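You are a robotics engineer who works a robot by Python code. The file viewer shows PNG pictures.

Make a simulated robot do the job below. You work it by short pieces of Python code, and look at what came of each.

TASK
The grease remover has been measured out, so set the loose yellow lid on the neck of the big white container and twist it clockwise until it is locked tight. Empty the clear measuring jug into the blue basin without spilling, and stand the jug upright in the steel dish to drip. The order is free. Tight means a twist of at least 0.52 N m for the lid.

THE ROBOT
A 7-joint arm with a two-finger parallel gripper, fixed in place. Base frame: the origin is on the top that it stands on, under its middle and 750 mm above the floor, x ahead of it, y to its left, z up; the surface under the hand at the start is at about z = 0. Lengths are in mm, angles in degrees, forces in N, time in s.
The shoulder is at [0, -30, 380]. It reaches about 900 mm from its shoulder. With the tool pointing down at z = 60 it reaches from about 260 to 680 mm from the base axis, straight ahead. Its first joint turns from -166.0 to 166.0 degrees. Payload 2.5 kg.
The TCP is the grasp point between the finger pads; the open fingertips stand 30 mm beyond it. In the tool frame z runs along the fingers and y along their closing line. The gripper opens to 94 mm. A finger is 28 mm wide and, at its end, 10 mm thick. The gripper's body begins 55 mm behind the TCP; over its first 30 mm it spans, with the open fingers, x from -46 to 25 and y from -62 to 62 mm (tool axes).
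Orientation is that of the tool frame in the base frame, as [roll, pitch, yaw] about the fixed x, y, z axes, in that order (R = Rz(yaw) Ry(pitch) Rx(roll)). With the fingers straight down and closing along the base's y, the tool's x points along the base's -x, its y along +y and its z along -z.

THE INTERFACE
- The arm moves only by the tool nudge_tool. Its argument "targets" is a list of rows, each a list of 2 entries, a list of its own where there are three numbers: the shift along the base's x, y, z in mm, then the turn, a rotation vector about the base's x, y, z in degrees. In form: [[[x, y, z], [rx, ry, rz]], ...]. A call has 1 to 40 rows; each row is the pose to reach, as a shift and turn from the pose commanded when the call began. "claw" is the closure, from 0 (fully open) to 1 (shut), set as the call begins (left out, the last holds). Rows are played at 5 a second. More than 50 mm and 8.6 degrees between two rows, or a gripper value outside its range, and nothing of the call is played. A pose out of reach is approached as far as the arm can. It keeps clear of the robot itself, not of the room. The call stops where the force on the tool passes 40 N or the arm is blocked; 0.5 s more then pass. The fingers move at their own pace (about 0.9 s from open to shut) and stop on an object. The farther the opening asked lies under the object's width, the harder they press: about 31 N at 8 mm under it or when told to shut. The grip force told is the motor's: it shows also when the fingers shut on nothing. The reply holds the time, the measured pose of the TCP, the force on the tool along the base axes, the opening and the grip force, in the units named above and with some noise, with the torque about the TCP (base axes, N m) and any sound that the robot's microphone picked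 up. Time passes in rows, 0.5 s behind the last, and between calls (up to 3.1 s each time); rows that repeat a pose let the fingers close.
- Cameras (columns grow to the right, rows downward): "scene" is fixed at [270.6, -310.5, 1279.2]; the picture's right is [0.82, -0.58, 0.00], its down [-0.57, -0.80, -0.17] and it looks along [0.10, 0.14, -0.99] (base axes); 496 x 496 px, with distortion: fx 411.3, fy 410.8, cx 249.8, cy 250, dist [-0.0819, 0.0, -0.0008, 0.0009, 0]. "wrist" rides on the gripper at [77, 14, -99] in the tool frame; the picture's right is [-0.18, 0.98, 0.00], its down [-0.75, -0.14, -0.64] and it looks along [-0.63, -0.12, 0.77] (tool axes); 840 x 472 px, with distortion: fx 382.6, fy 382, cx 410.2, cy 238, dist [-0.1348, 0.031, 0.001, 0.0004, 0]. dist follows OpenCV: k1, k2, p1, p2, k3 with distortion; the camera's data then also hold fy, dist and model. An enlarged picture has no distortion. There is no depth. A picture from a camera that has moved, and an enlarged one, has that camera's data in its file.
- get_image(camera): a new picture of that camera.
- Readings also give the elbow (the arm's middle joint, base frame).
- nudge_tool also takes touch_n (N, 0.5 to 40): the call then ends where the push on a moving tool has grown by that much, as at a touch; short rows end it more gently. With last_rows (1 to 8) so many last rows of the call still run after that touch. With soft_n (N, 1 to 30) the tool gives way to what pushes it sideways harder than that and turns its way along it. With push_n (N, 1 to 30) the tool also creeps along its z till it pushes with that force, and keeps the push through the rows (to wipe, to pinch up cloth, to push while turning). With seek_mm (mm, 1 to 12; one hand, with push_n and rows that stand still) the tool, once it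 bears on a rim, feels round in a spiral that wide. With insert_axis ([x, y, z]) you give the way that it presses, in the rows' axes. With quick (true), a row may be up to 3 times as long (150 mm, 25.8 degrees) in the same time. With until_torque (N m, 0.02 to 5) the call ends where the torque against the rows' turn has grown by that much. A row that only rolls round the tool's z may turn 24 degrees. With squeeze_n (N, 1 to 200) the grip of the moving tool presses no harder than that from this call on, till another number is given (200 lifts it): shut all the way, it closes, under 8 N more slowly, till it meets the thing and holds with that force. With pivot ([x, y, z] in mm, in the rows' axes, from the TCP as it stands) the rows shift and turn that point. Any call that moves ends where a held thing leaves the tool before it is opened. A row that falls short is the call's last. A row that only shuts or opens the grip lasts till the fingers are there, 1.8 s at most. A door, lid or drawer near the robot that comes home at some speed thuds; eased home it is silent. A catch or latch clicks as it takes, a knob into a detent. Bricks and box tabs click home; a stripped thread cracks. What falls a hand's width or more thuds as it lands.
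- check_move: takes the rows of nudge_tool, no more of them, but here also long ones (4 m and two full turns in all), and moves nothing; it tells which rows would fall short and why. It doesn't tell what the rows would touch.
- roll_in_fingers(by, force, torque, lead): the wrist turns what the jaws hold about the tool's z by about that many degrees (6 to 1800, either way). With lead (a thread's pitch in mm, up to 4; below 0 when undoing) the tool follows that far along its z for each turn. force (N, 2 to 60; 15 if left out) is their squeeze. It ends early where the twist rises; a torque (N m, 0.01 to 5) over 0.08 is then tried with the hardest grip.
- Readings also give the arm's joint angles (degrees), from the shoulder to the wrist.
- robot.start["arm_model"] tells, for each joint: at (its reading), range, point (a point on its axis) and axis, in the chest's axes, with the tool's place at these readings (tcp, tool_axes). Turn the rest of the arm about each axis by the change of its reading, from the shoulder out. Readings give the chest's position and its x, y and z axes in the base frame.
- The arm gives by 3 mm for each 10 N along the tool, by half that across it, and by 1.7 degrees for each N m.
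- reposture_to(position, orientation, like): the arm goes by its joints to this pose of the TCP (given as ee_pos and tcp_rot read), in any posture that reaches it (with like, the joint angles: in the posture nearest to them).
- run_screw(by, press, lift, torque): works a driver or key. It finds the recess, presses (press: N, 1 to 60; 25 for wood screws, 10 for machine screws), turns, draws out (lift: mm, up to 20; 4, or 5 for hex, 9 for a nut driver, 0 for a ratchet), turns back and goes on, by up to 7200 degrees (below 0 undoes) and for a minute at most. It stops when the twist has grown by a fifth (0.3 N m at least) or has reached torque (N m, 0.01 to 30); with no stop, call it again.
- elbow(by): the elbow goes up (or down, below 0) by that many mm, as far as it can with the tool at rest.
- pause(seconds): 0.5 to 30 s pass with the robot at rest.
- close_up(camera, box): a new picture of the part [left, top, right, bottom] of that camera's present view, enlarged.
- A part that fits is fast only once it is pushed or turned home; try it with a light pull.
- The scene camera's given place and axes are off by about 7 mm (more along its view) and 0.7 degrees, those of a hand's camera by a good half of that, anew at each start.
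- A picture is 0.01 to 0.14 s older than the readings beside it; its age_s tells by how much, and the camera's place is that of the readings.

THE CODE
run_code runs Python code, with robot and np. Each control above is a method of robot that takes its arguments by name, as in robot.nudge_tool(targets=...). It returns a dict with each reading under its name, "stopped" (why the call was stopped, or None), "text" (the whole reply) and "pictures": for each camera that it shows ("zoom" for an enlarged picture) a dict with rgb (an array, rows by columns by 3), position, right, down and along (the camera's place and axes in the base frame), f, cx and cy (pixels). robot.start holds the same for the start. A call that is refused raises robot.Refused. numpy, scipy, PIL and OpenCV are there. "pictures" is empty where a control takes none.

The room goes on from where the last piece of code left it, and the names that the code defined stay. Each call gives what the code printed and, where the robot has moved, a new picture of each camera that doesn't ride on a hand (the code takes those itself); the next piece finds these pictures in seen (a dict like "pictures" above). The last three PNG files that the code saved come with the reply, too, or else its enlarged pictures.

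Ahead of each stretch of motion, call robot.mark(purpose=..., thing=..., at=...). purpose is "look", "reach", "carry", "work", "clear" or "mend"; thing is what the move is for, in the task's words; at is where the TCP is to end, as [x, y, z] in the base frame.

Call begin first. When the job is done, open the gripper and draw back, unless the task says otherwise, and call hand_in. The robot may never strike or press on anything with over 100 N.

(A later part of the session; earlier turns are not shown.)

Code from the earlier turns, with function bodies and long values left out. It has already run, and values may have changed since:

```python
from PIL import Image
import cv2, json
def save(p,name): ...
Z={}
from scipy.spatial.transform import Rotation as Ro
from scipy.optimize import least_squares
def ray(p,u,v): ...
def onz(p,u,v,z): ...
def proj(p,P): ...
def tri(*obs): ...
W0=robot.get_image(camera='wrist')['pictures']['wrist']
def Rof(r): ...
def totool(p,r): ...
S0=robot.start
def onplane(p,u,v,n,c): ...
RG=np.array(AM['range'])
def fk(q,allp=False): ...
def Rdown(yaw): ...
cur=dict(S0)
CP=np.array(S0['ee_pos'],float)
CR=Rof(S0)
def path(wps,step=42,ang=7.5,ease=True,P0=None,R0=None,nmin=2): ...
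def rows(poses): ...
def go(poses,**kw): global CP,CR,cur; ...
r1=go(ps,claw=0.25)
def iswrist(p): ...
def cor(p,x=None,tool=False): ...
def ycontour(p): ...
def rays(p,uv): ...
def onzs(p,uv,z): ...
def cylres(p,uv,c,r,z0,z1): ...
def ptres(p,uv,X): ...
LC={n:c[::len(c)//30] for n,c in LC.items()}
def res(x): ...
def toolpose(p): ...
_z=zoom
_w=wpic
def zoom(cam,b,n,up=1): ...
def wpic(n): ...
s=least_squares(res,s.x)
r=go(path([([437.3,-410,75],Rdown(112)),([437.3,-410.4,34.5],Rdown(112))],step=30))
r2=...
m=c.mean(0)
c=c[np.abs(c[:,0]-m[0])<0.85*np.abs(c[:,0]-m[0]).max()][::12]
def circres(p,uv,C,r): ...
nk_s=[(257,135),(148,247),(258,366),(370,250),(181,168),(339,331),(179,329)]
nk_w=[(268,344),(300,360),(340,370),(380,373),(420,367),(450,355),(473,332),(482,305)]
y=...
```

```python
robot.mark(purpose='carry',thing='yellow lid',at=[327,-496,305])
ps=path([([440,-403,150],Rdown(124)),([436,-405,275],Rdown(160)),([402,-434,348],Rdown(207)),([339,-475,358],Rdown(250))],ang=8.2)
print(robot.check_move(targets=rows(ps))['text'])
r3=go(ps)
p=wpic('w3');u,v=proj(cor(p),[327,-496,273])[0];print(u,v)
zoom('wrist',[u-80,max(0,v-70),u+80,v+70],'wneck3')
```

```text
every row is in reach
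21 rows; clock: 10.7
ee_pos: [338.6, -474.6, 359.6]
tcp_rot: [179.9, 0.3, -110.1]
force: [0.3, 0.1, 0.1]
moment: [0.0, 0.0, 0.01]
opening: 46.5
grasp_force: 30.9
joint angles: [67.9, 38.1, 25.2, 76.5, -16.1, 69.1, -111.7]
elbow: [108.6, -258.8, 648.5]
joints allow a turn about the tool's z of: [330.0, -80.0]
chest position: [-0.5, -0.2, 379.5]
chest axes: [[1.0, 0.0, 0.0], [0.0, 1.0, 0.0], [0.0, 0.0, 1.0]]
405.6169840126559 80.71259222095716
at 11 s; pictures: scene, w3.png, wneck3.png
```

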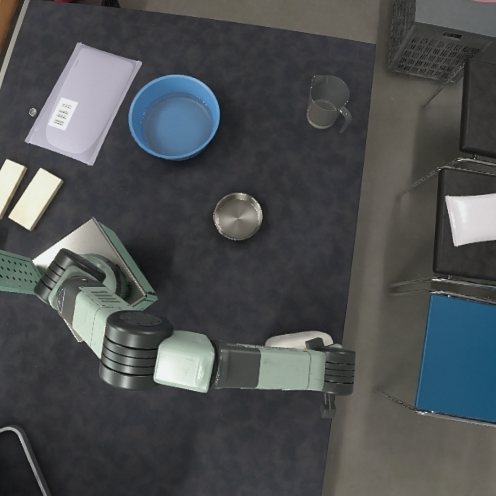

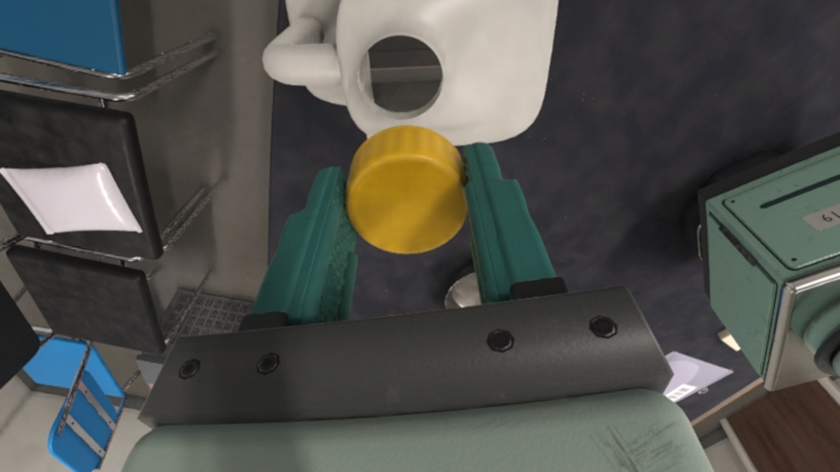

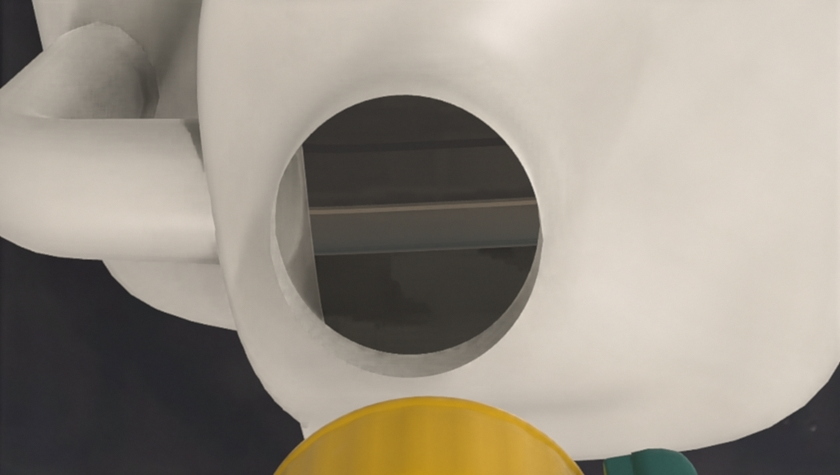

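```python
nk_3=[(405,95),(350,106),(304,142),(277,192),(270,235),(281,290),(320,343),(365,370),(407,377),(455,368),(500,340),(532,290),(543,240),(533,182),(505,136),(460,105)]
def res2(x):
    o=[res(x[:22])];N=x[22:25];r=x[25]
    o+= [circres(cor(Z['neck'],x),nk_s,N,r)/1.0,circres(cor(Z['wneck'],x),nk_w,N,r)/2,circres(cor(Z['wneck3'],x),nk_3,N,r)/0.8]
    return np.concatenate(o)
s2=least_squares(res2,np.r_[s.x,327,-496,272,21]);print(s2.x,s2.cost);CAL=s2.x[:12]
for z in (268,272,276):
    y=least_squares(lambda y:circres(cor(Z['wneck3']),nk_3,np.r_[y[:2],z],y[2]),[327,-496,21]);print(z,y.x,np.abs(y.fun).max())
y=least_squares(lambda y:np.r_[cylres(cor(Z['wlid2b']),LC['wlid2b'],y[:2],23.5,0,y[2])],[437,-410,20]).x
print(y,Rof(r2).T@(np.r_[y[:2],0]-r2['ee_pos']))
print('handle top',tri((cor(Z['cont']),398,300),(cor(Z['wneck']),350,405)))
```

```text
[   0.13   -0.03    0.06    4.19    2.48   -2.3    -0.8     0.09   -1.06    5.47   -3.09    0.84  437.84 -410.34   23.55   19.35   13.59    0.67
   30.47  435.42  -48.98    2.98  329.16 -497.04  269.39   21.08] 10.281305477401583
268 [ 329.53 -496.65   21.29] 0.25636386813524226
272 [ 328.81 -497.67   20.84] 0.2510369275492259
276 [ 328.1  -498.69   20.4 ] 0.24570998704300706
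[ 437.83 -408.54   19.69] [ 0.46 -0.54 34.8 ]
handle top (array([ 401.34, -534.71,  226.72]), [0.6, 0.6])
at 11 s; pictures: none, as the robot has not moved
```

```python
def sync():
    global CP,CR
    CP=np.array(cur['ee_pos'],float);CR=Rof(cur)
def brief(r): print({k:r[k] for k in('clock','ee_pos','tcp_rot','force','moment','opening','stopped') if k in r})
sync()
robot.mark(purpose='carry',thing='yellow lid',at=[329.1,-496.6,296])
r=go(path([([330,-495,335],Rdown(250)),([329.1,-496.6,314],Rdown(250))],step=20))
sync()
r4=go(path([([329.1,-496.6,308],Rdown(250)),([329.1,-496.6,284],Rdown(250))],step=2.5,ease=False),touch_n=4)
wpic('w4');zoom('wrist',[300,70,520,290],'wlid4')
```

```text
4 rows; clock: 11.9
ee_pos: [327.6, -495.2, 313.0]
tcp_rot: [-179.8, -0.3, -110.1]
force: [0.0, -0.7, 0.5]
moment: [-0.05, 0.04, -0.01]
opening: 46.5
grasp_force: 30.4
joint angles: [69.0, 42.1, 23.7, 77.6, -17.6, 63.6, -112.9]
elbow: [110.0, -277.9, 629.5]
joints allow a turn about the tool's z of: [330.0, -80.0]
chest position: [-0.5, -0.2, 379.5]
chest axes: [[1.0, 0.0, 0.0], [0.0, 1.0, 0.0], [0.0, 0.0, 1.0]]
12 rows; clock: 13.6
ee_pos: [329.1, -497.1, 301.6]
tcp_rot: [179.7, 0.0, -109.6]
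force: [-0.9, 0.0, 0.1]
moment: [0.09, 0.06, 0.0]
opening: 46.5
grasp_force: 30.8
joint angles: [68.6, 43.3, 23.4, 77.4, -18.1, 63.2, -113.1]
elbow: [112.8, -281.3, 623.1]
joints allow a turn about the tool's z of: [330.0, -80.0]
chest position: [-0.5, -0.2, 379.5]
chest axes: [[1.0, 0.0, 0.0], [0.0, 1.0, 0.0], [0.0, 0.0, 1.0]]
stopped in row 6: the force on the tool changed by as much as was asked; the commanded pose now lies on the row's line, as far along as the tool got
at 14 s; pictures: scene, w4.png, wlid4.png
```

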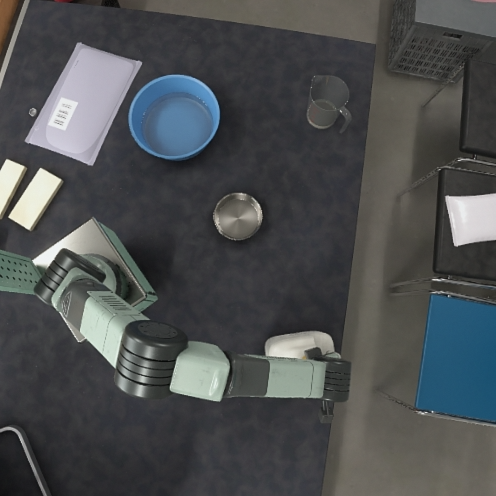

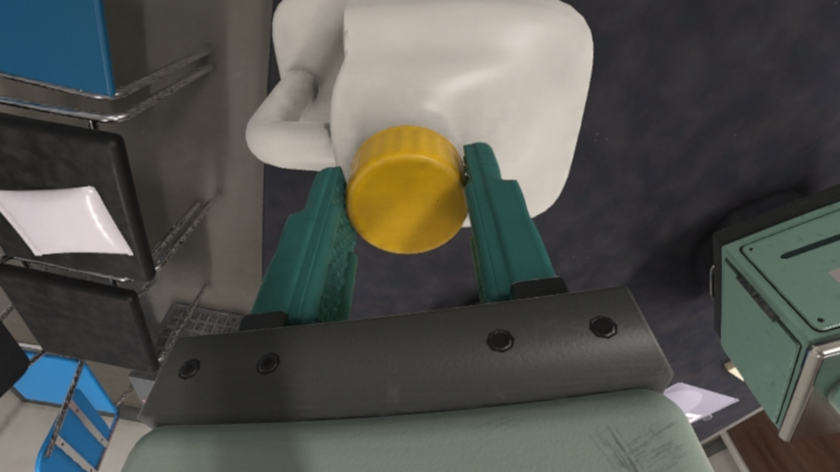

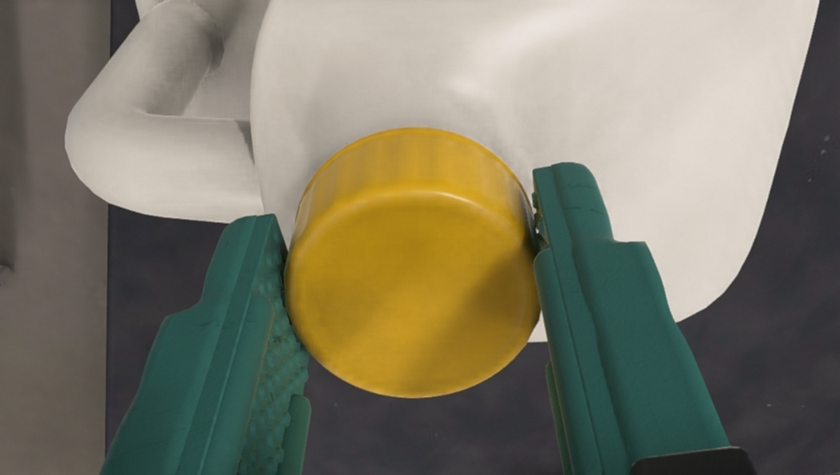

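```python
robot.mark(purpose='work',thing='yellow lid',at=[329.1,-496.8,296])
r5=go([(CP,CR)]*5,push_n=8)
wpic('w5');zoom('wrist',[320,110,500,270],'wlid5')
```

```text
5 rows; clock: 14.8
ee_pos: [329.1, -497.2, 301.6]
tcp_rot: [179.7, 0.0, -109.6]
force: [-3.3, 2.1, 6.0]
mean force: [-3.46, 3.14, 7.22]
moment: [0.12, 0.04, 0.0]
opening: 46.5
grasp_force: 31.4
joint angles: [68.6, 43.4, 23.4, 77.2, -18.0, 63.3, -113.1]
elbow: [112.5, -283.8, 620.1]
joints allow a turn about the tool's z of: [330.0, -80.0]
chest position: [-0.5, -0.2, 379.5]
chest axes: [[1.0, 0.0, 0.0001], [0.0, 1.0, -0.0001], [-0.0001, 0.0001, 1.0]]
at 15 s; pictures: scene, w5.png, wlid5.png
```

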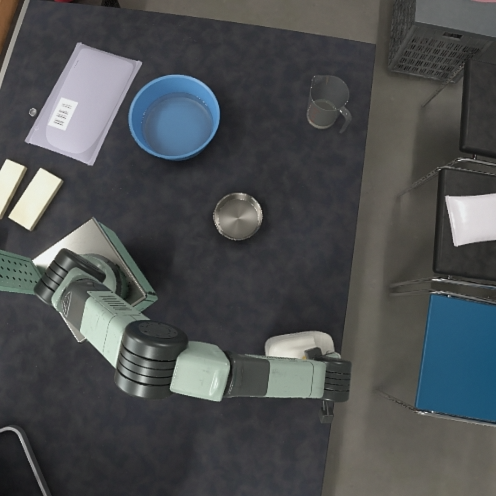

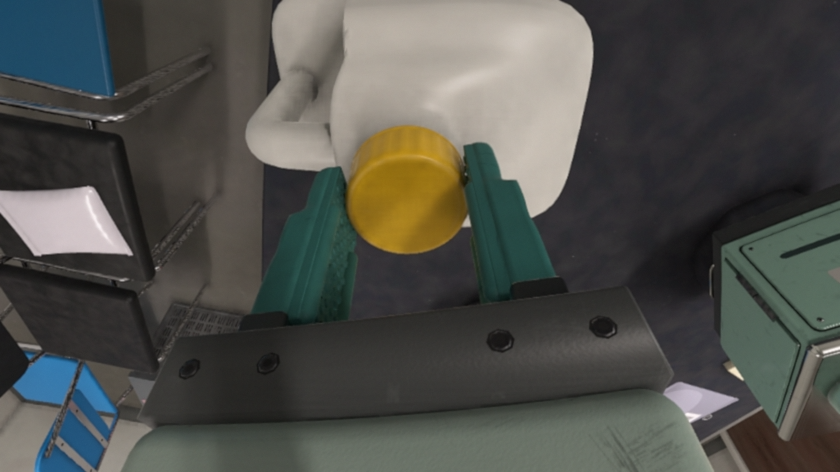

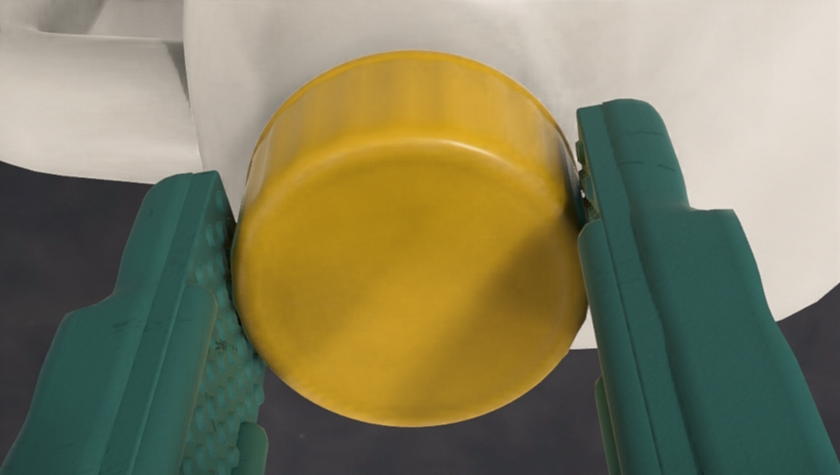

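```python
r6=go([(CP,CR)]*3,push_n=8,seek_mm=4)
wpic('w6');zoom('wrist',[320,110,500,270],'wlid6')
```

```text
3 rows; clock: 31.4
ee_pos: [329.2, -497.1, 301.7]
tcp_rot: [179.4, -0.1, -110.8]
force: [-0.2, -1.4, 8.8]
mean force: [-1.02, 0.04, 7.96]
moment: [0.06, 0.42, 0.06]
opening: 46.7
grasp_force: 30.5
joint angles: [68.0, 43.3, 22.6, 77.1, -17.6, 63.5, -112.2]
elbow: [115.1, -282.2, 623.0]
joints allow a turn about the tool's z of: [330.0, -80.0]
the tool went since the first touch: [0.0, 0.1, 0.1]
chest position: [-0.5, -0.2, 379.5]
chest axes: [[1.0, 0.0, 0.0001], [0.0, 1.0, -0.0001], [-0.0001, 0.0001, 1.0]]
at 31 s; pictures: scene, w6.png, wlid6.png
```

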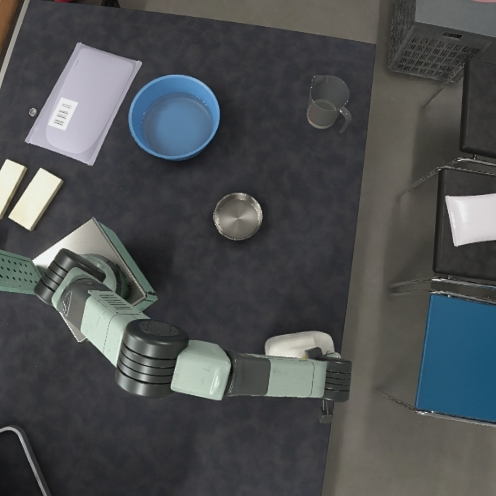

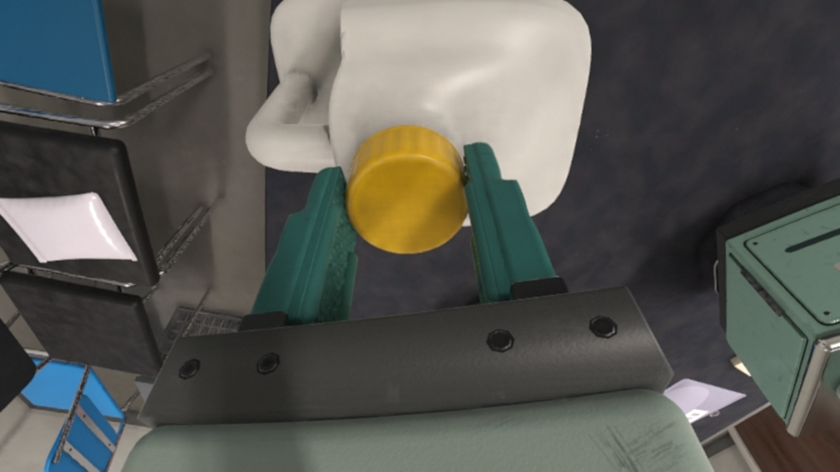

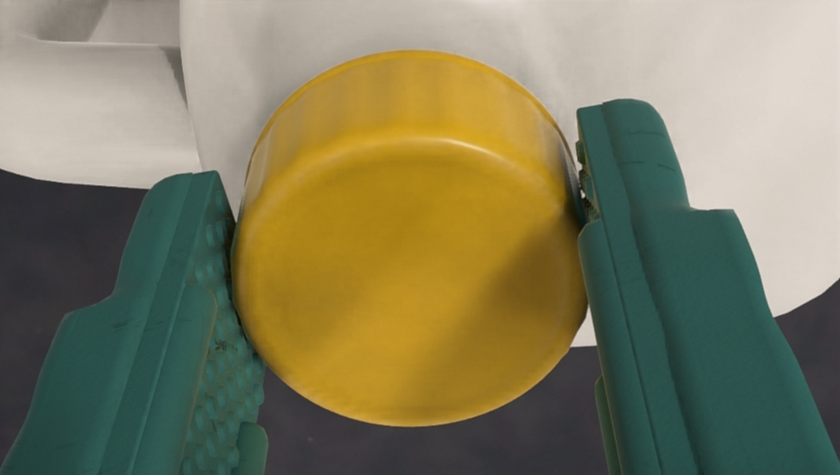

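```python
def Rz(a): return Ro.from_euler('z',a,degrees=True).as_matrix()
robot.mark(purpose='work',thing='yellow lid',at=[329.2,-497.1,298])
ang=np.cumsum([6,10]+[14]*13+[10,8])
r7=go([(CP,Rz(-a)@CR) for a in ang],push_n=5,until_torque=0.45)
wpic('w7')
```

```text
17 rows; clock: 35.2
ee_pos: [329.2, -496.6, 300.8]
tcp_rot: [179.1, 0.2, 34.4]
force: [-3.0, 0.7, 4.2]
moment: [-0.32, -0.2, 0.03]
opening: 46.7
grasp_force: 30.9
joint angles: [38.0, 43.7, -28.2, 78.7, 21.7, 62.0, 76.1]
elbow: [207.3, -215.6, 627.0]
joints allow a turn about the tool's z of: [110.0, -300.0]
chest position: [-0.5, -0.2, 379.5]
chest axes: [[1.0, 0.0, 0.0001], [0.0, 1.0, -0.0001], [-0.0001, 0.0001, 1.0]]
at 35 s; pictures: scene, w7.png
```

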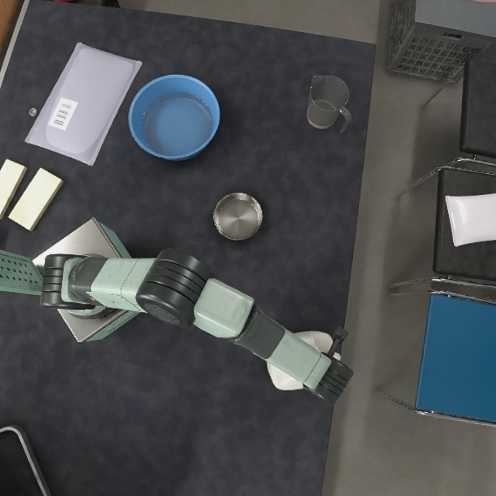

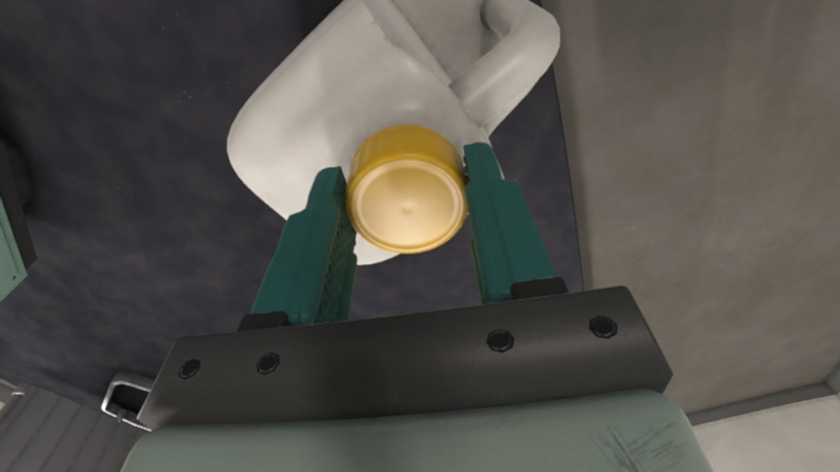

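```python
ang=np.cumsum([5]*21)
r8=go([(CP,Rz(-a)@CR) for a in ang],push_n=5,until_torque=0.62)
wpic('w8')
```

```text
21 rows; clock: 42.0
ee_pos: [329.4, -493.9, 299.9]
tcp_rot: [179.5, 0.1, -69.7]
force: [-2.0, 1.9, 5.4]
moment: [-0.05, 0.32, 0.47]
opening: 46.7
grasp_force: 31.3
joint angles: [26.6, 51.3, -50.7, 77.7, 39.5, 69.6, 169.5]
elbow: [255.9, -188.8, 590.3]
joints allow a turn about the tool's z of: [10.0, -360.0]
chest position: [-0.5, -0.2, 379.5]
chest axes: [[1.0, 0.0, 0.0], [0.0, 1.0, -0.0001], [0.0, 0.0001, 1.0]]
at 42 s; pictures: scene, w8.png
```

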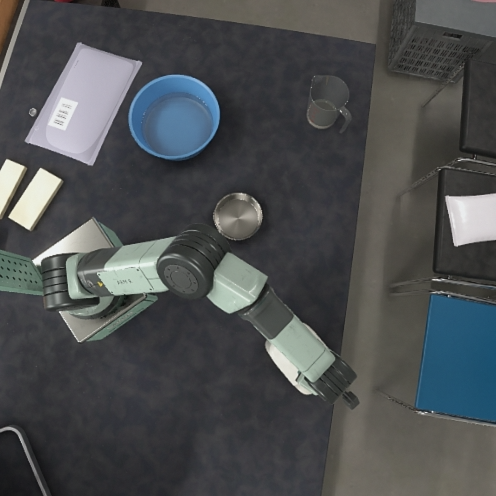

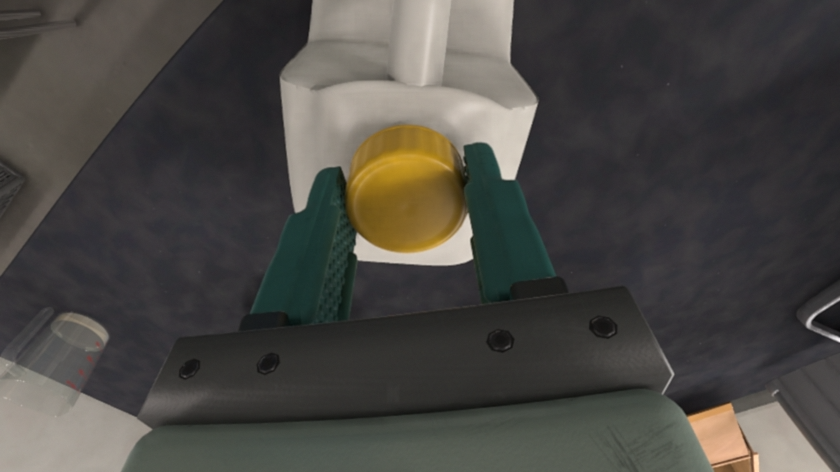

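```python
def yawof(a,b): d=b-a;return np.degrees(np.arctan2(d[1],d[0]))
print('orig handle', yawof(onz(cor(Z['hand1']),582/2,720/2,235),onz(cor(Z['hand1']),722/2,700/2,230)))
print('w3',yawof(np.array([329.2,-497,0]),onz(cor(Z['w3']),263,60,227)))
print('w7',yawof(np.array([329.2,-497,0]),onz(cor(Z['w7']),552,20,227)))
print('w8',yawof(onz(cor(Z['w8']),416,82,235),onz(cor(Z['w8']),423,2,235)), yawof(onz(cor(Z['w8']),281,76,220),onz(cor(Z['w8']),537,102,220))+90)
zoom('wrist',[0,295,130,430],'wjug8')
zoom('scene',[250,300,370,420],'cont8',2)
```

```text
orig handle -29.37081330145929
w3 -31.110314411984984
w7 -24.000185927811664
w8 -84.70733930312153 -86.40199220804155
at 42 s; pictures: wjug8.png, cont8.png
```

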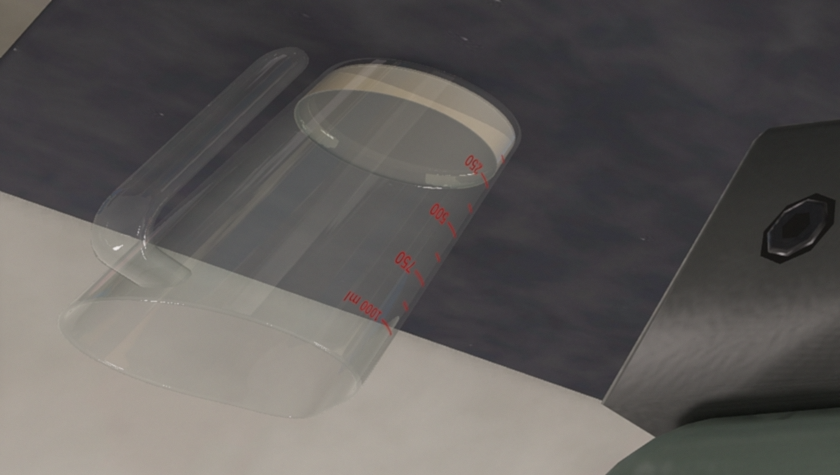

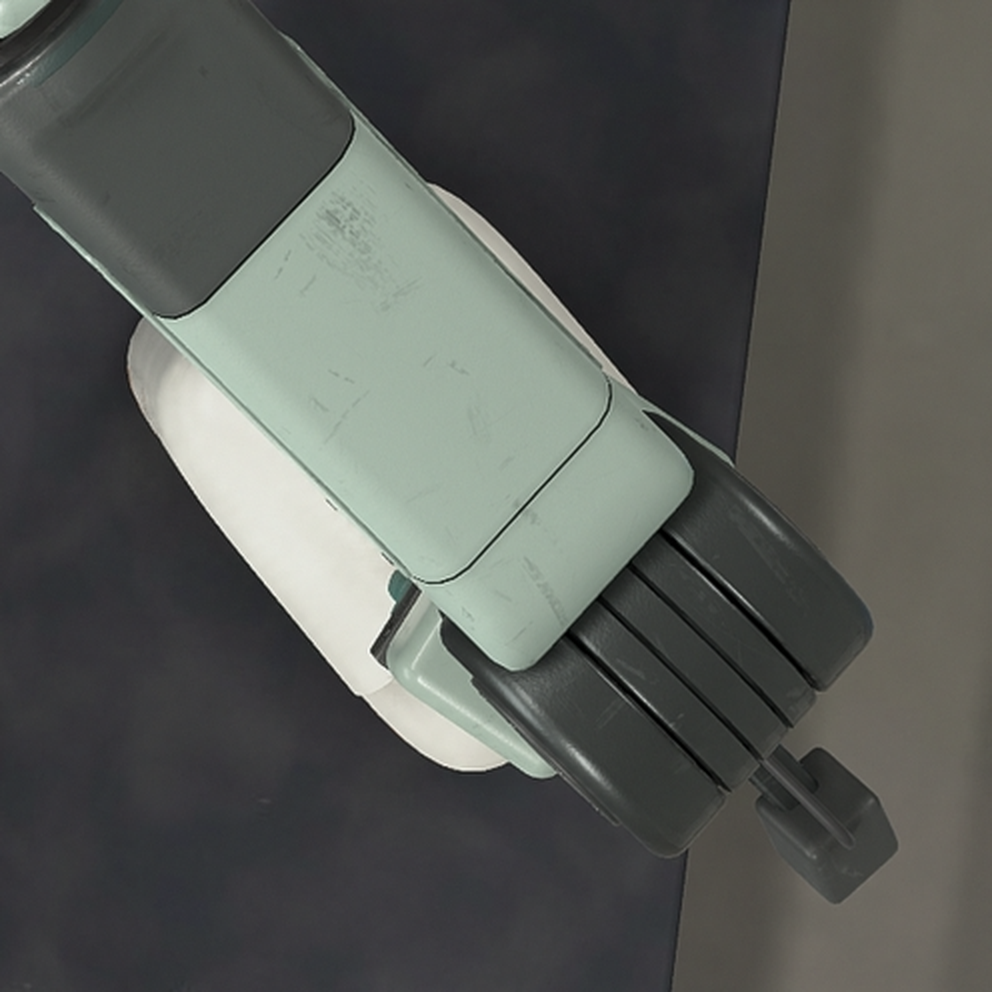

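```python
robot.mark(purpose='mend',thing='big white container',at=[329.4,-494,302])
ang=np.cumsum([0,4]+[8]*7+[3])
r9=go([(CP+[0,0,2.8],Rz(a)@CR) for a in ang])
wpic('w9')
```

```text
10 rows; clock: 44.4
ee_pos: [330.1, -497.2, 298.6]
tcp_rot: [179.3, 0.0, -8.2]
force: [-0.2, 0.8, -3.0]
moment: [-0.25, 0.03, -0.22]
opening: 46.7
grasp_force: 31.3
joint angles: [32.6, 46.4, -37.8, 78.3, 29.0, 64.5, 114.3]
elbow: [226.5, -203.0, 611.0]
joints allow a turn about the tool's z of: [70.0, -340.0]
chest position: [-0.5, -0.2, 379.5]
chest axes: [[1.0, 0.0, 0.0], [0.0, 1.0, 0.0], [0.0, 0.0, 1.0]]
at 44 s; pictures: scene, w9.png
```

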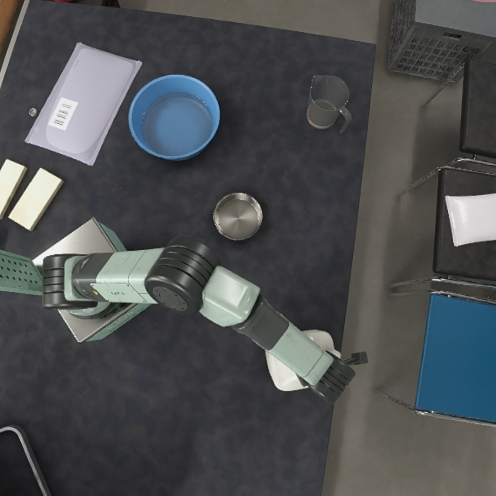

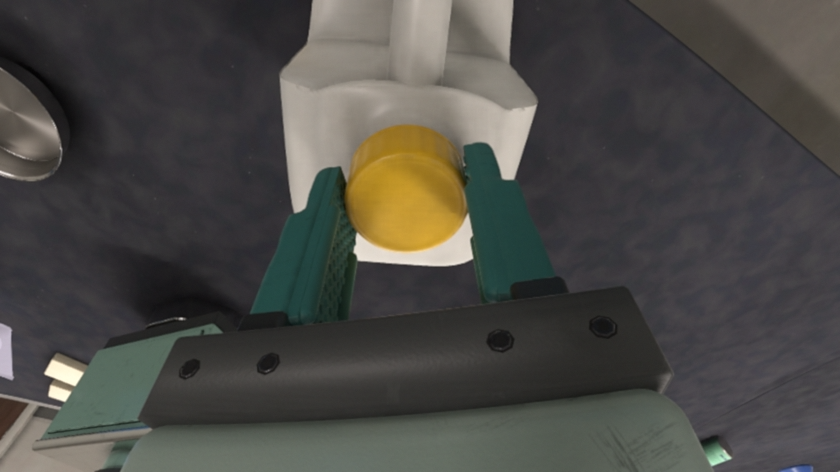

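```python
robot.mark(purpose='work',thing='yellow lid',at=[330,-497,298])
r10=go([(CP,Rz(-a)@CR) for a in (0,0.5,1,1.5,2,2,2)],push_n=20)
wpic('w10')
```

```text
7 rows; clock: 45.9
ee_pos: [330.1, -497.3, 298.5]
tcp_rot: [179.4, 0.0, -8.5]
force: [-3.7, 2.6, 19.9]
mean force: [-3.93, 3.5, 20.11]
moment: [-0.01, 0.22, 0.63]
opening: 46.7
grasp_force: 31.0
joint angles: [32.6, 46.6, -37.9, 78.1, 29.1, 64.7, 114.5]
elbow: [228.0, -202.3, 607.8]
joints allow a turn about the tool's z of: [70.0, -340.0]
chest position: [-0.6, -0.1, 379.5]
chest axes: [[1.0, 0.0, 0.0002], [0.0, 1.0, -0.0004], [-0.0002, 0.0004, 1.0]]
at 46 s; pictures: scene, w10.png
```

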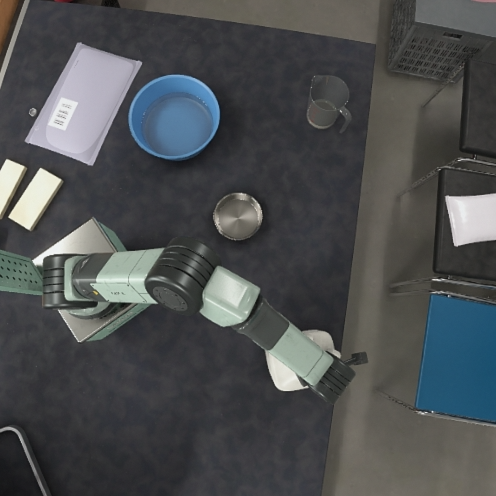

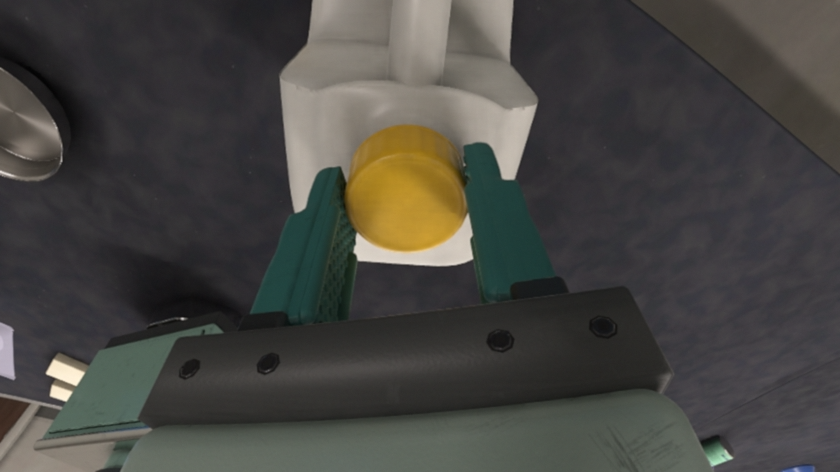

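```python
r11=go([(CP,Rz(-a)@CR) for a in np.arange(1,15,1.0)],push_n=20,until_torque=0.18)
wpic('w11')
def relrot(a,b):
    A=cv2.cvtColor(np.asarray(Z[a]['rgb']).astype(np.uint8),cv2.COLOR_RGB2GRAY);B=cv2.cvtColor(np.asarray(Z[b]['rgb']).astype(np.uint8),cv2.COLOR_RGB2GRAY)
    p0=np.array([[281,76],[537,102]],np.float32);p1,_,_=cv2.calcOpticalFlowPyrLK(A,B,p0[:,None],None,winSize=(21,21),maxLevel=3);p1=p1[:,0]
    ya=yawof(onz(cor(Z[a]),*p0[0],220),onz(cor(Z[a]),*p0[1],220))+90;yb=yawof(onz(cor(Z[b]),*p1[0],220),onz(cor(Z[b]),*p1[1],220))+90
    print(p1,ya,yb)
relrot('w8','w10');relrot('w8','w11')
```

```text
14 rows; clock: 47.3
ee_pos: [330.7, -496.5, 298.7]
tcp_rot: [179.7, 0.0, -11.1]
force: [0.1, 0.4, 0.6]
moment: [0.04, 0.01, -0.13]
opening: 46.7
grasp_force: 31.2
joint angles: [32.5, 46.9, -38.3, 77.8, 29.7, 65.3, 116.9]
elbow: [229.8, -203.7, 607.9]
joints allow a turn about the tool's z of: [70.0, -340.0]
chest position: [-0.5, -0.2, 379.5]
chest axes: [[1.0, 0.0, 0.0], [0.0, 1.0, 0.0], [0.0, 0.0, 1.0]]
stopped in row 5: the torque grew by the amount asked; the commanded pose is now the measured one
[[280.59  75.37]
 [536.25 103.46]] -86.40199220804155 -25.716603848181748
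[[280.57  78.69]
 [536.76 101.  ]] -86.40199220804155 -26.903614428886527
at 47 s; pictures: scene, w11.png
```

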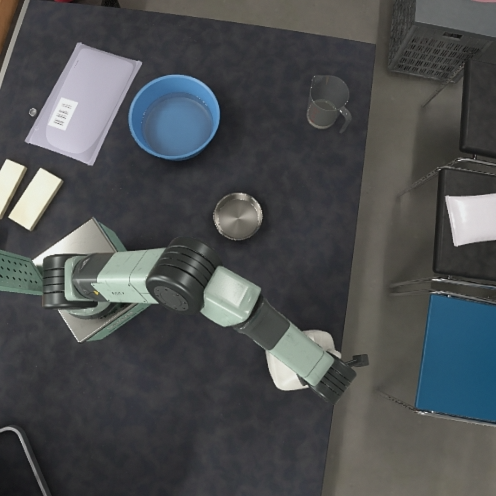

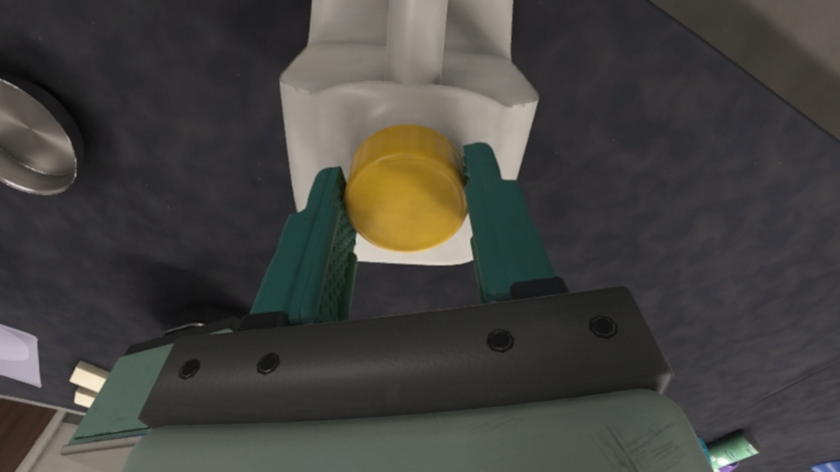

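```python
J=cor(Z['jug2']);Wj=cor(Z['wjug8'])
print('handle tip',tri((J,331,455),(Wj,299,54)))
print('1000',tri((J,154,287),(Wj,372,310)),'250',tri((J,132,372),(Wj,476,165)),'500',tri((J,139,344),(Wj,440,213)))
print('spout',tri((J,147,50),(Wj,303,418)))
print('root near',tri((J,322,290),(Wj,178,286)))
for n in('jug2','wjug8'):
    im=np.asarray(Z[n]['rgb']).astype(float);lo,hi=(35,130) if n=='jug2' else (50,180)
    im=np.clip((im-lo)/(hi-lo),0,1)*255
    if n=='wjug8': im=im[20:440,30:550]
    Image.fromarray(im.astype(np.uint8)).resize((im.shape[1]*2,im.shape[0]*2),Image.LANCZOS).save(n+'_e.png')
```

```text
handle tip (array([866.57, -18.9 ,  33.35]), [2.8, 2.8])
1000 (array([809.23,  66.7 , 121.83]), [4.1, 4.1]) 250 (array([813.58,  66.87,  38.12]), [4.5, 4.5]) 500 (array([811.86,  66.29,  68.18]), [3.9, 3.9])
spout (array([862.21, 147.81, 145.05]), [5.3, 5.3])
root near (array([859.36,  17.96, 138.02]), [3.8, 3.8])
at 47 s; pictures: jug2_e.png, wjug8_e.png
```

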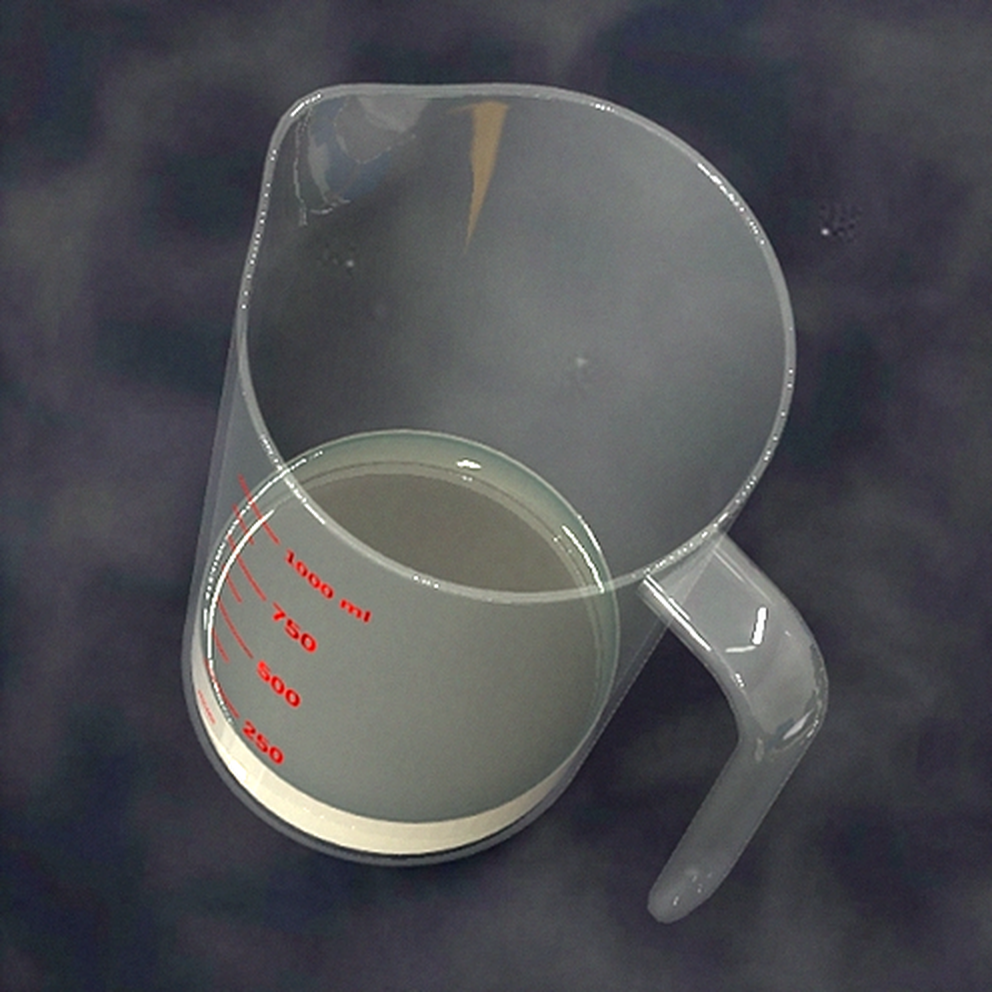

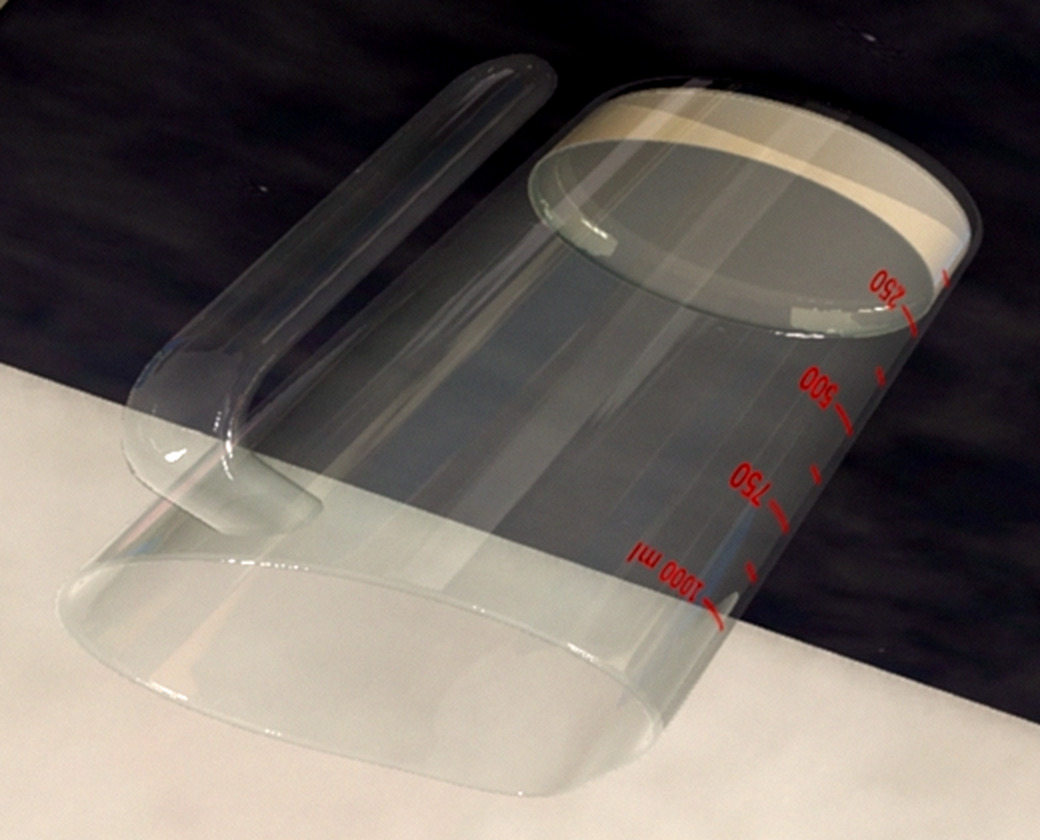

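```python
sj=lambda L:(np.array(L,float)+.5)/2-.5
wj=lambda L:(np.array(L,float)+.5)/2-.5+[30,20]
jb_s=sj([(182,670),(190,730),(230,795),(300,845),(390,866),(470,855),(540,815)])
jr_s=sj([(238,330),(258,440),(310,515),(420,588),(520,603),(620,590),(720,530),(785,430),(797,350),(770,235),(700,150),(600,98)])
jb_w=wj([(600,95),(660,77),(720,76),(800,87),(880,115),(950,165),(982,215)])
jr_w=wj([(55,610),(75,575),(130,556),(210,553),(350,570),(480,605),(590,655),(650,705),(100,665),(170,700),(300,745)])
JP=[((331,455),(299,54)),((154,287),(372,310)),((132,372),(476,165)),((139,344),(440,213))]
def circ3(p,uv,C,r,R=np.eye(3)):
    # distance (mm) of rays from a circle
    t=np.linspace(0,2*np.pi,720,endpoint=False);X=C+(np.c_[np.cos(t),np.sin(t),0*t]*r)@R.T;q=proj(p,X);uv=np.array(uv,float)
    i=np.argmin(((q[None]-uv[:,None])**2).sum(2),1);a=q[i-1];b=q[(i+1)%720];e=(b-a)/np.linalg.norm(b-a,axis=1)[:,None];w=uv-q[i]
    return (e[:,0]*w[:,1]-e[:,1]*w[:,0])*((C-p['position'])@p['along'])/p['f']
def res3(x):
    o=[res2(x[:26])];c=x[26:28];rb,rr,h=x[28:31];J=cor(Z['jug2'],x);W=cor(Z['wjug8'],x)
    o+=[circ3(J,jb_s,np.r_[c,1],rb)/1.5,circ3(J,jr_s,np.r_[c,h],rr)/1.5,circ3(W,jb_w,np.r_[c,1],rb)/3,circ3(W,jr_w,np.r_[c,h],rr)/3]
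    for k,(a,b) in enumerate(JP):
        X=x[31+3*k:34+3*k];o+=[ptres(J,a,X)/1.5,ptres(W,b,X)/2.5]
    return np.concatenate(o)
s3=least_squares(res3,np.r_[s2.x,870,75,54,60,148,866,-19,33,809,67,122,813,67,38,812,66,68]);print(s3.x,s3.cost);CAL=s3.x[:12]
J=cor(Z['jug2']);Wj=cor(Z['wjug8']);jc=s3.x[26:28];jh=s3.x[30]
print('spout',onz(J,146,50,jh),'tip',s3.x[31:34])
for uv in [(640,583),(722,537),(705,665),(790,610),(738,725),(828,700)]: print(uv,onz(J,*sj(uv),135))
B=cor(Z['basin']);br=[(252,61),(150,91),(80,160),(54,250),(75,328),(140,396),(250,428),(350,401),(425,325),(449,235),(425,150),(350,84)]
for z in (80,100,120):
    y=least_squares(lambda y:circres(B,br,np.r_[y[:2],z],y[2]),[450,300,130]);print(z,y.x,np.abs(y.fun).max())
y=least_squares(lambda y:circres(B,[(270,161),(190,185),(140,240),(127,295),(145,365),(350,181),(400,235),(415,290)],np.r_[y[:2],4],y[2]),[450,300,110]);print('floor',y.x)
Wc=cor(W0);wb=[(800,215),(803,235),(820,243),(838,246),(808,190),(825,160)]
y=least_squares(lambda y:np.r_[circ3(B,br,y[:3],y[3]),0.3*circ3(Wc,wb,y[:3],y[3])],[440,300,110,130]);print('basin',y.x,y.fun)
dr_s=[(248,103),(98,250),(248,397),(398,250),(142,146),(354,146),(142,354),(354,354)];dr_w=[(480,87),(560,103),(605,148),(615,195),(595,265),(540,335),(450,392),(340,419),(300,160),(380,110)]
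y=least_squares(lambda y:np.r_[circ3(cor(Z['dish']),dr_s,y[:3],y[3]),circ3(cor(Z['wdish']),dr_w,y[:3],y[3])],[435,-49,35,75]);print('dish',y.x)
```

```text
[   0.23    0.1     0.08    4.08    2.78   -2.88   -0.97   -0.02   -0.56    2.38   -1.35   -3.2   437.59 -410.67   23.76   18.05   13.61    0.78
   30.35  432.1   -50.74    3.98  329.22 -497.22  269.22   21.1   864.08   75.49   50.16   60.1   145.62  864.    -18.04   33.45  806.24   66.43
  122.7   810.95   66.38   39.29  808.99   66.1    68.93] 14.518895405767688
spout [859.23 147.52 145.62] tip [864.   -18.04  33.45]
(640, 583) [857.28  19.47 135.  ]
(722, 537) [878.06  17.56 135.  ]
(705, 665) [857.06  -3.41 135.  ]
(790, 610) [879.59  -4.1  135.  ]
(738, 725) [854.38 -18.28 135.  ]
(828, 700) [873.51 -24.99 135.  ]
80 [452.92 321.45 143.43] 1.27506416806483
100 [449.91 310.86 141.04] 1.2537419104586434
120 [446.9  300.27 138.64] 1.2324197003081565
floor [451.09 317.2  111.37]
basin [451.41 316.39  89.73 142.32] [-0.12 -0.73 -0.14  1.18  0.13 -0.82  0.27 -0.01 -0.88  0.32  1.17 -0.65 -0.3   0.67 -0.13  0.3  -0.44  0.73]
dish [431.58 -52.16  38.02  75.22]
at 47 s; pictures: none, as the robot has not moved
```

```python
def Rside(yaw,pitch):  # tool z along yaw, pitched down; camera up
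    return Rz(yaw)@Ro.from_euler('y',-(90-pitch),degrees=True).as_matrix()@Rdown(0)
def Rax(ax,a): return Ro.from_rotvec(np.array(ax,float)/np.linalg.norm(ax)*a,degrees=True).as_matrix()
print(Rside(0,17))
H=np.array([867,-20,100.])
def chk(ps): 
    try: print(robot.check_move(targets=rows(ps))['text'])
    except robot.Refused as e: print('refused',e)
for d in (24,20,17,14):
    Rg=Rside(2,17);G=H-d*Rg[:,2]
    ps=[(CP+[0,0,60],CR),(np.array([480,-330,350.]),Rside(-8,62)),(np.array([660,-90,220.]),Rside(0,30)),(G-90*Rg[:,2],Rg),(G,Rg)]
    print(d,G,np.linalg.norm(G-[0,-30,380]));chk(ps)
def ik(P,R,q):
    q=np.array(q,float)
    def f(x):
        p,r=fk(x);return np.r_[p-P,5*Ro.from_matrix(r@R.T).as_rotvec(degrees=True),0.02*(x-q)]
    s=least_squares(f,np.clip(q,RG[:,0]+.1,RG[:,1]-.1),bounds=(RG[:,0],RG[:,1]));return s.x,np.linalg.norm(s.fun[:6])
```

```text
[[ 0.29 -0.    0.96]
 [ 0.   -1.   -0.  ]
 [ 0.96  0.   -0.29]]
24 [844.06 -20.8  107.02] 887.1562260322518
every row is in reach
20 [847.89 -20.67 105.85] 891.1546673594263
every row is in reach
17 [850.75 -20.57 104.97] 894.1535075047328
every row is in reach
14 [853.62 -20.47 104.09] 897.1523554054478
every row is in reach
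at 47 s; pictures: scene
```

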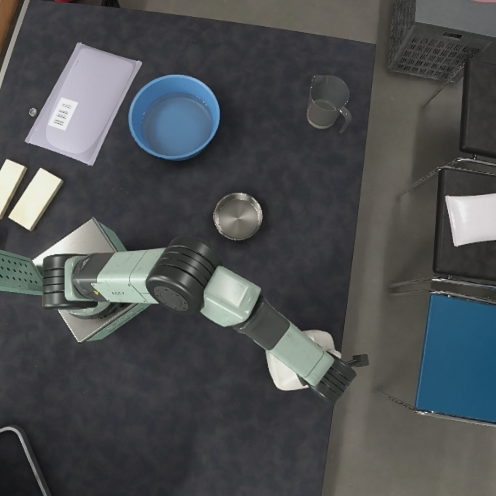

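```python
Rg=Rside(2,17);G=H-17*Rg[:,2]
JC=np.array([864,75.5,0]);LIP=np.array([860,147.5,145.6])
def jugpose(ref0,ref,dyaw,tilt=0,G_=None,R_=None):
    G_=G if G_ is None else G_;R_=Rg if R_ is None else R_
    sp=LIP-JC;sp[2]=0;sp/=np.linalg.norm(sp)
    Q=Rz(dyaw)@Rax(np.cross([0,0,1],sp),tilt)
    return np.array(ref,float)+Q@(G_-ref0),Q@R_
pre=[(CP+[0,0,60],CR),(np.array([480,-330,350.]),Rside(-8,62)),(np.array([660,-90,220.]),Rside(0,30)),(G-90*Rg[:,2],Rg),(G,Rg)]
for dy in (20,35):
    ps=pre+[jugpose(JC,JC+[-8,0,60],0),jugpose(JC,[750,130,130],8),jugpose(LIP,[470,295,260],dy,15),jugpose(LIP,[465,300,185],dy,50),jugpose(LIP,[465,300,140],dy,75),jugpose(LIP,[465,300,125],dy,120),jugpose(LIP,[465,300,175],dy,60),jugpose(JC,[470,130,140],35),jugpose(JC,[432,-52,80],35),jugpose(JC,[432,-52,3],35)]
    chk(ps)
    q=np.array(cur['joint angles']);P0,R0=CP,CR
    for w in ps:
        for P,R in path([w],P0=P0,R0=R0,ease=False): q,e=ik(P,R,q)
        P0,R0=w;print(w[0].round(),q.round(),round(e,1),fk(q,True)[2][3].round())
```

```text
every row is in reach
[ 331. -496.  359.] [ 32.  43. -40.  73.  27.  73. 119.] 0.0 [ 217. -196.  626.]
[ 480. -330.  350.] [ 16.  29. -28. 100.  47.  38. 116.] 0.0 [ 192. -102.  685.]
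[660. -90. 220.] [-13.  53. -27. 103. 157.  38.  36.] 0.0 [308.  22. 574.]
[765. -24. 131.] [ 25.  85.  42.  71. 164.  37. -34.] 26.2 [ 342. -165.  382.]
[851. -21. 105.] [  7. 103.  48.  19. 164.  10. -35.] 4.4 [352. -44. 276.]
[843. -21. 165.] [-15.  89. -47.  44. 164.  22.  63.] 8.9 [360.  40. 361.]
[750.  33. 235.] [-28.  69. -43.  84. 164.  43.  50.] 1.4 [320. 115. 487.]
[521. 129. 264.] [-74.  83. -79. 131. 164.  71.  67.] 24.6 [133. 310. 420.]
[503. 165. 287.] [-89. 118. -97. 132. 164.  57.  77.] 11.1 [ 42. 295. 213.]
[480. 217. 291.] [-100.  118.  -94.  129.  164.   38.   55.] 8.1 [-19. 296. 211.]
[429. 337. 290.] [-113.  118.  -92.  116.  164.    9.   14.] 15.3 [-94. 282. 209.]
[495. 183. 300.] [-93. 118. -97. 132. 164.  51.  68.] 5.3 [ 21. 297. 213.]
[514.  44. 245.] [-26.  52. -38. 129. 139.  87.  27.] 0.0 [286.  81. 583.]
[ 476. -138.  185.] [ -1.  68. -44. 119. 124. 106.  22.] 0.0 [349. -48. 494.]
[ 476. -138.  108.] [  2.  78. -38. 113. 129. 106.  18.] 0.0 [363. -64. 428.]
every row is in reach
[ 331. -496.  359.] [ 32.  43. -40.  73.  27.  73. 119.] 0.0 [ 217. -196.  626.]
[ 480. -330.  350.] [ 16.  29. -28. 100.  47.  38. 116.] 0.0 [ 192. -102.  685.]
[660. -90. 220.] [-13.  53. -27. 103. 157.  38.  36.] 0.0 [308.  22. 574.]
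[765. -24. 131.] [ 25.  85.  42.  71. 164.  37. -34.] 26.2 [ 342. -165.  382.]
[851. -21. 105.] [  7. 103.  48.  19. 164.  10. -35.] 4.4 [352. -44. 276.]
[843. -21. 165.] [-15.  89. -47.  44. 164.  22.  63.] 8.9 [360.  40. 361.]
[750.  33. 235.] [-28.  69. -43.  84. 164.  43.  50.] 1.4 [320. 115. 487.]
[562. 148. 264.] [-50.  57. -49. 121. 157.  74.  28.] 0.0 [230. 196. 557.]
[536. 180. 287.] [-28.  41. -16. 126. 164.  68. -36.] 30.0 [241.  88. 631.]
[501. 224. 291.] [  31.  108.   84.  128.  164.   77. -172.] 15.0 [ 316. -176.  261.]
[420. 327. 290.] [  -0.   77.   53.  125.  164.  104. -172.] 23.6 [361.   2. 439.]
[524. 195. 300.] [  36.  118.   90.  127.  164.   69. -169.] 40.2 [ 284. -188.  208.]
[514.  44. 245.] [ -5.  44. -14. 129. 135.  74.  13.] 0.0 [281. -14. 616.]
[ 476. -138.  185.] [ 15.  58. -24. 119. 114.  89.  13.] 0.0 [ 313. -130.  546.]
[ 476. -138.  108.] [ 17.  70. -21. 113. 117.  91.   8.] 0.0 [ 336. -146.  475.]
at 47 s; pictures: scene
```

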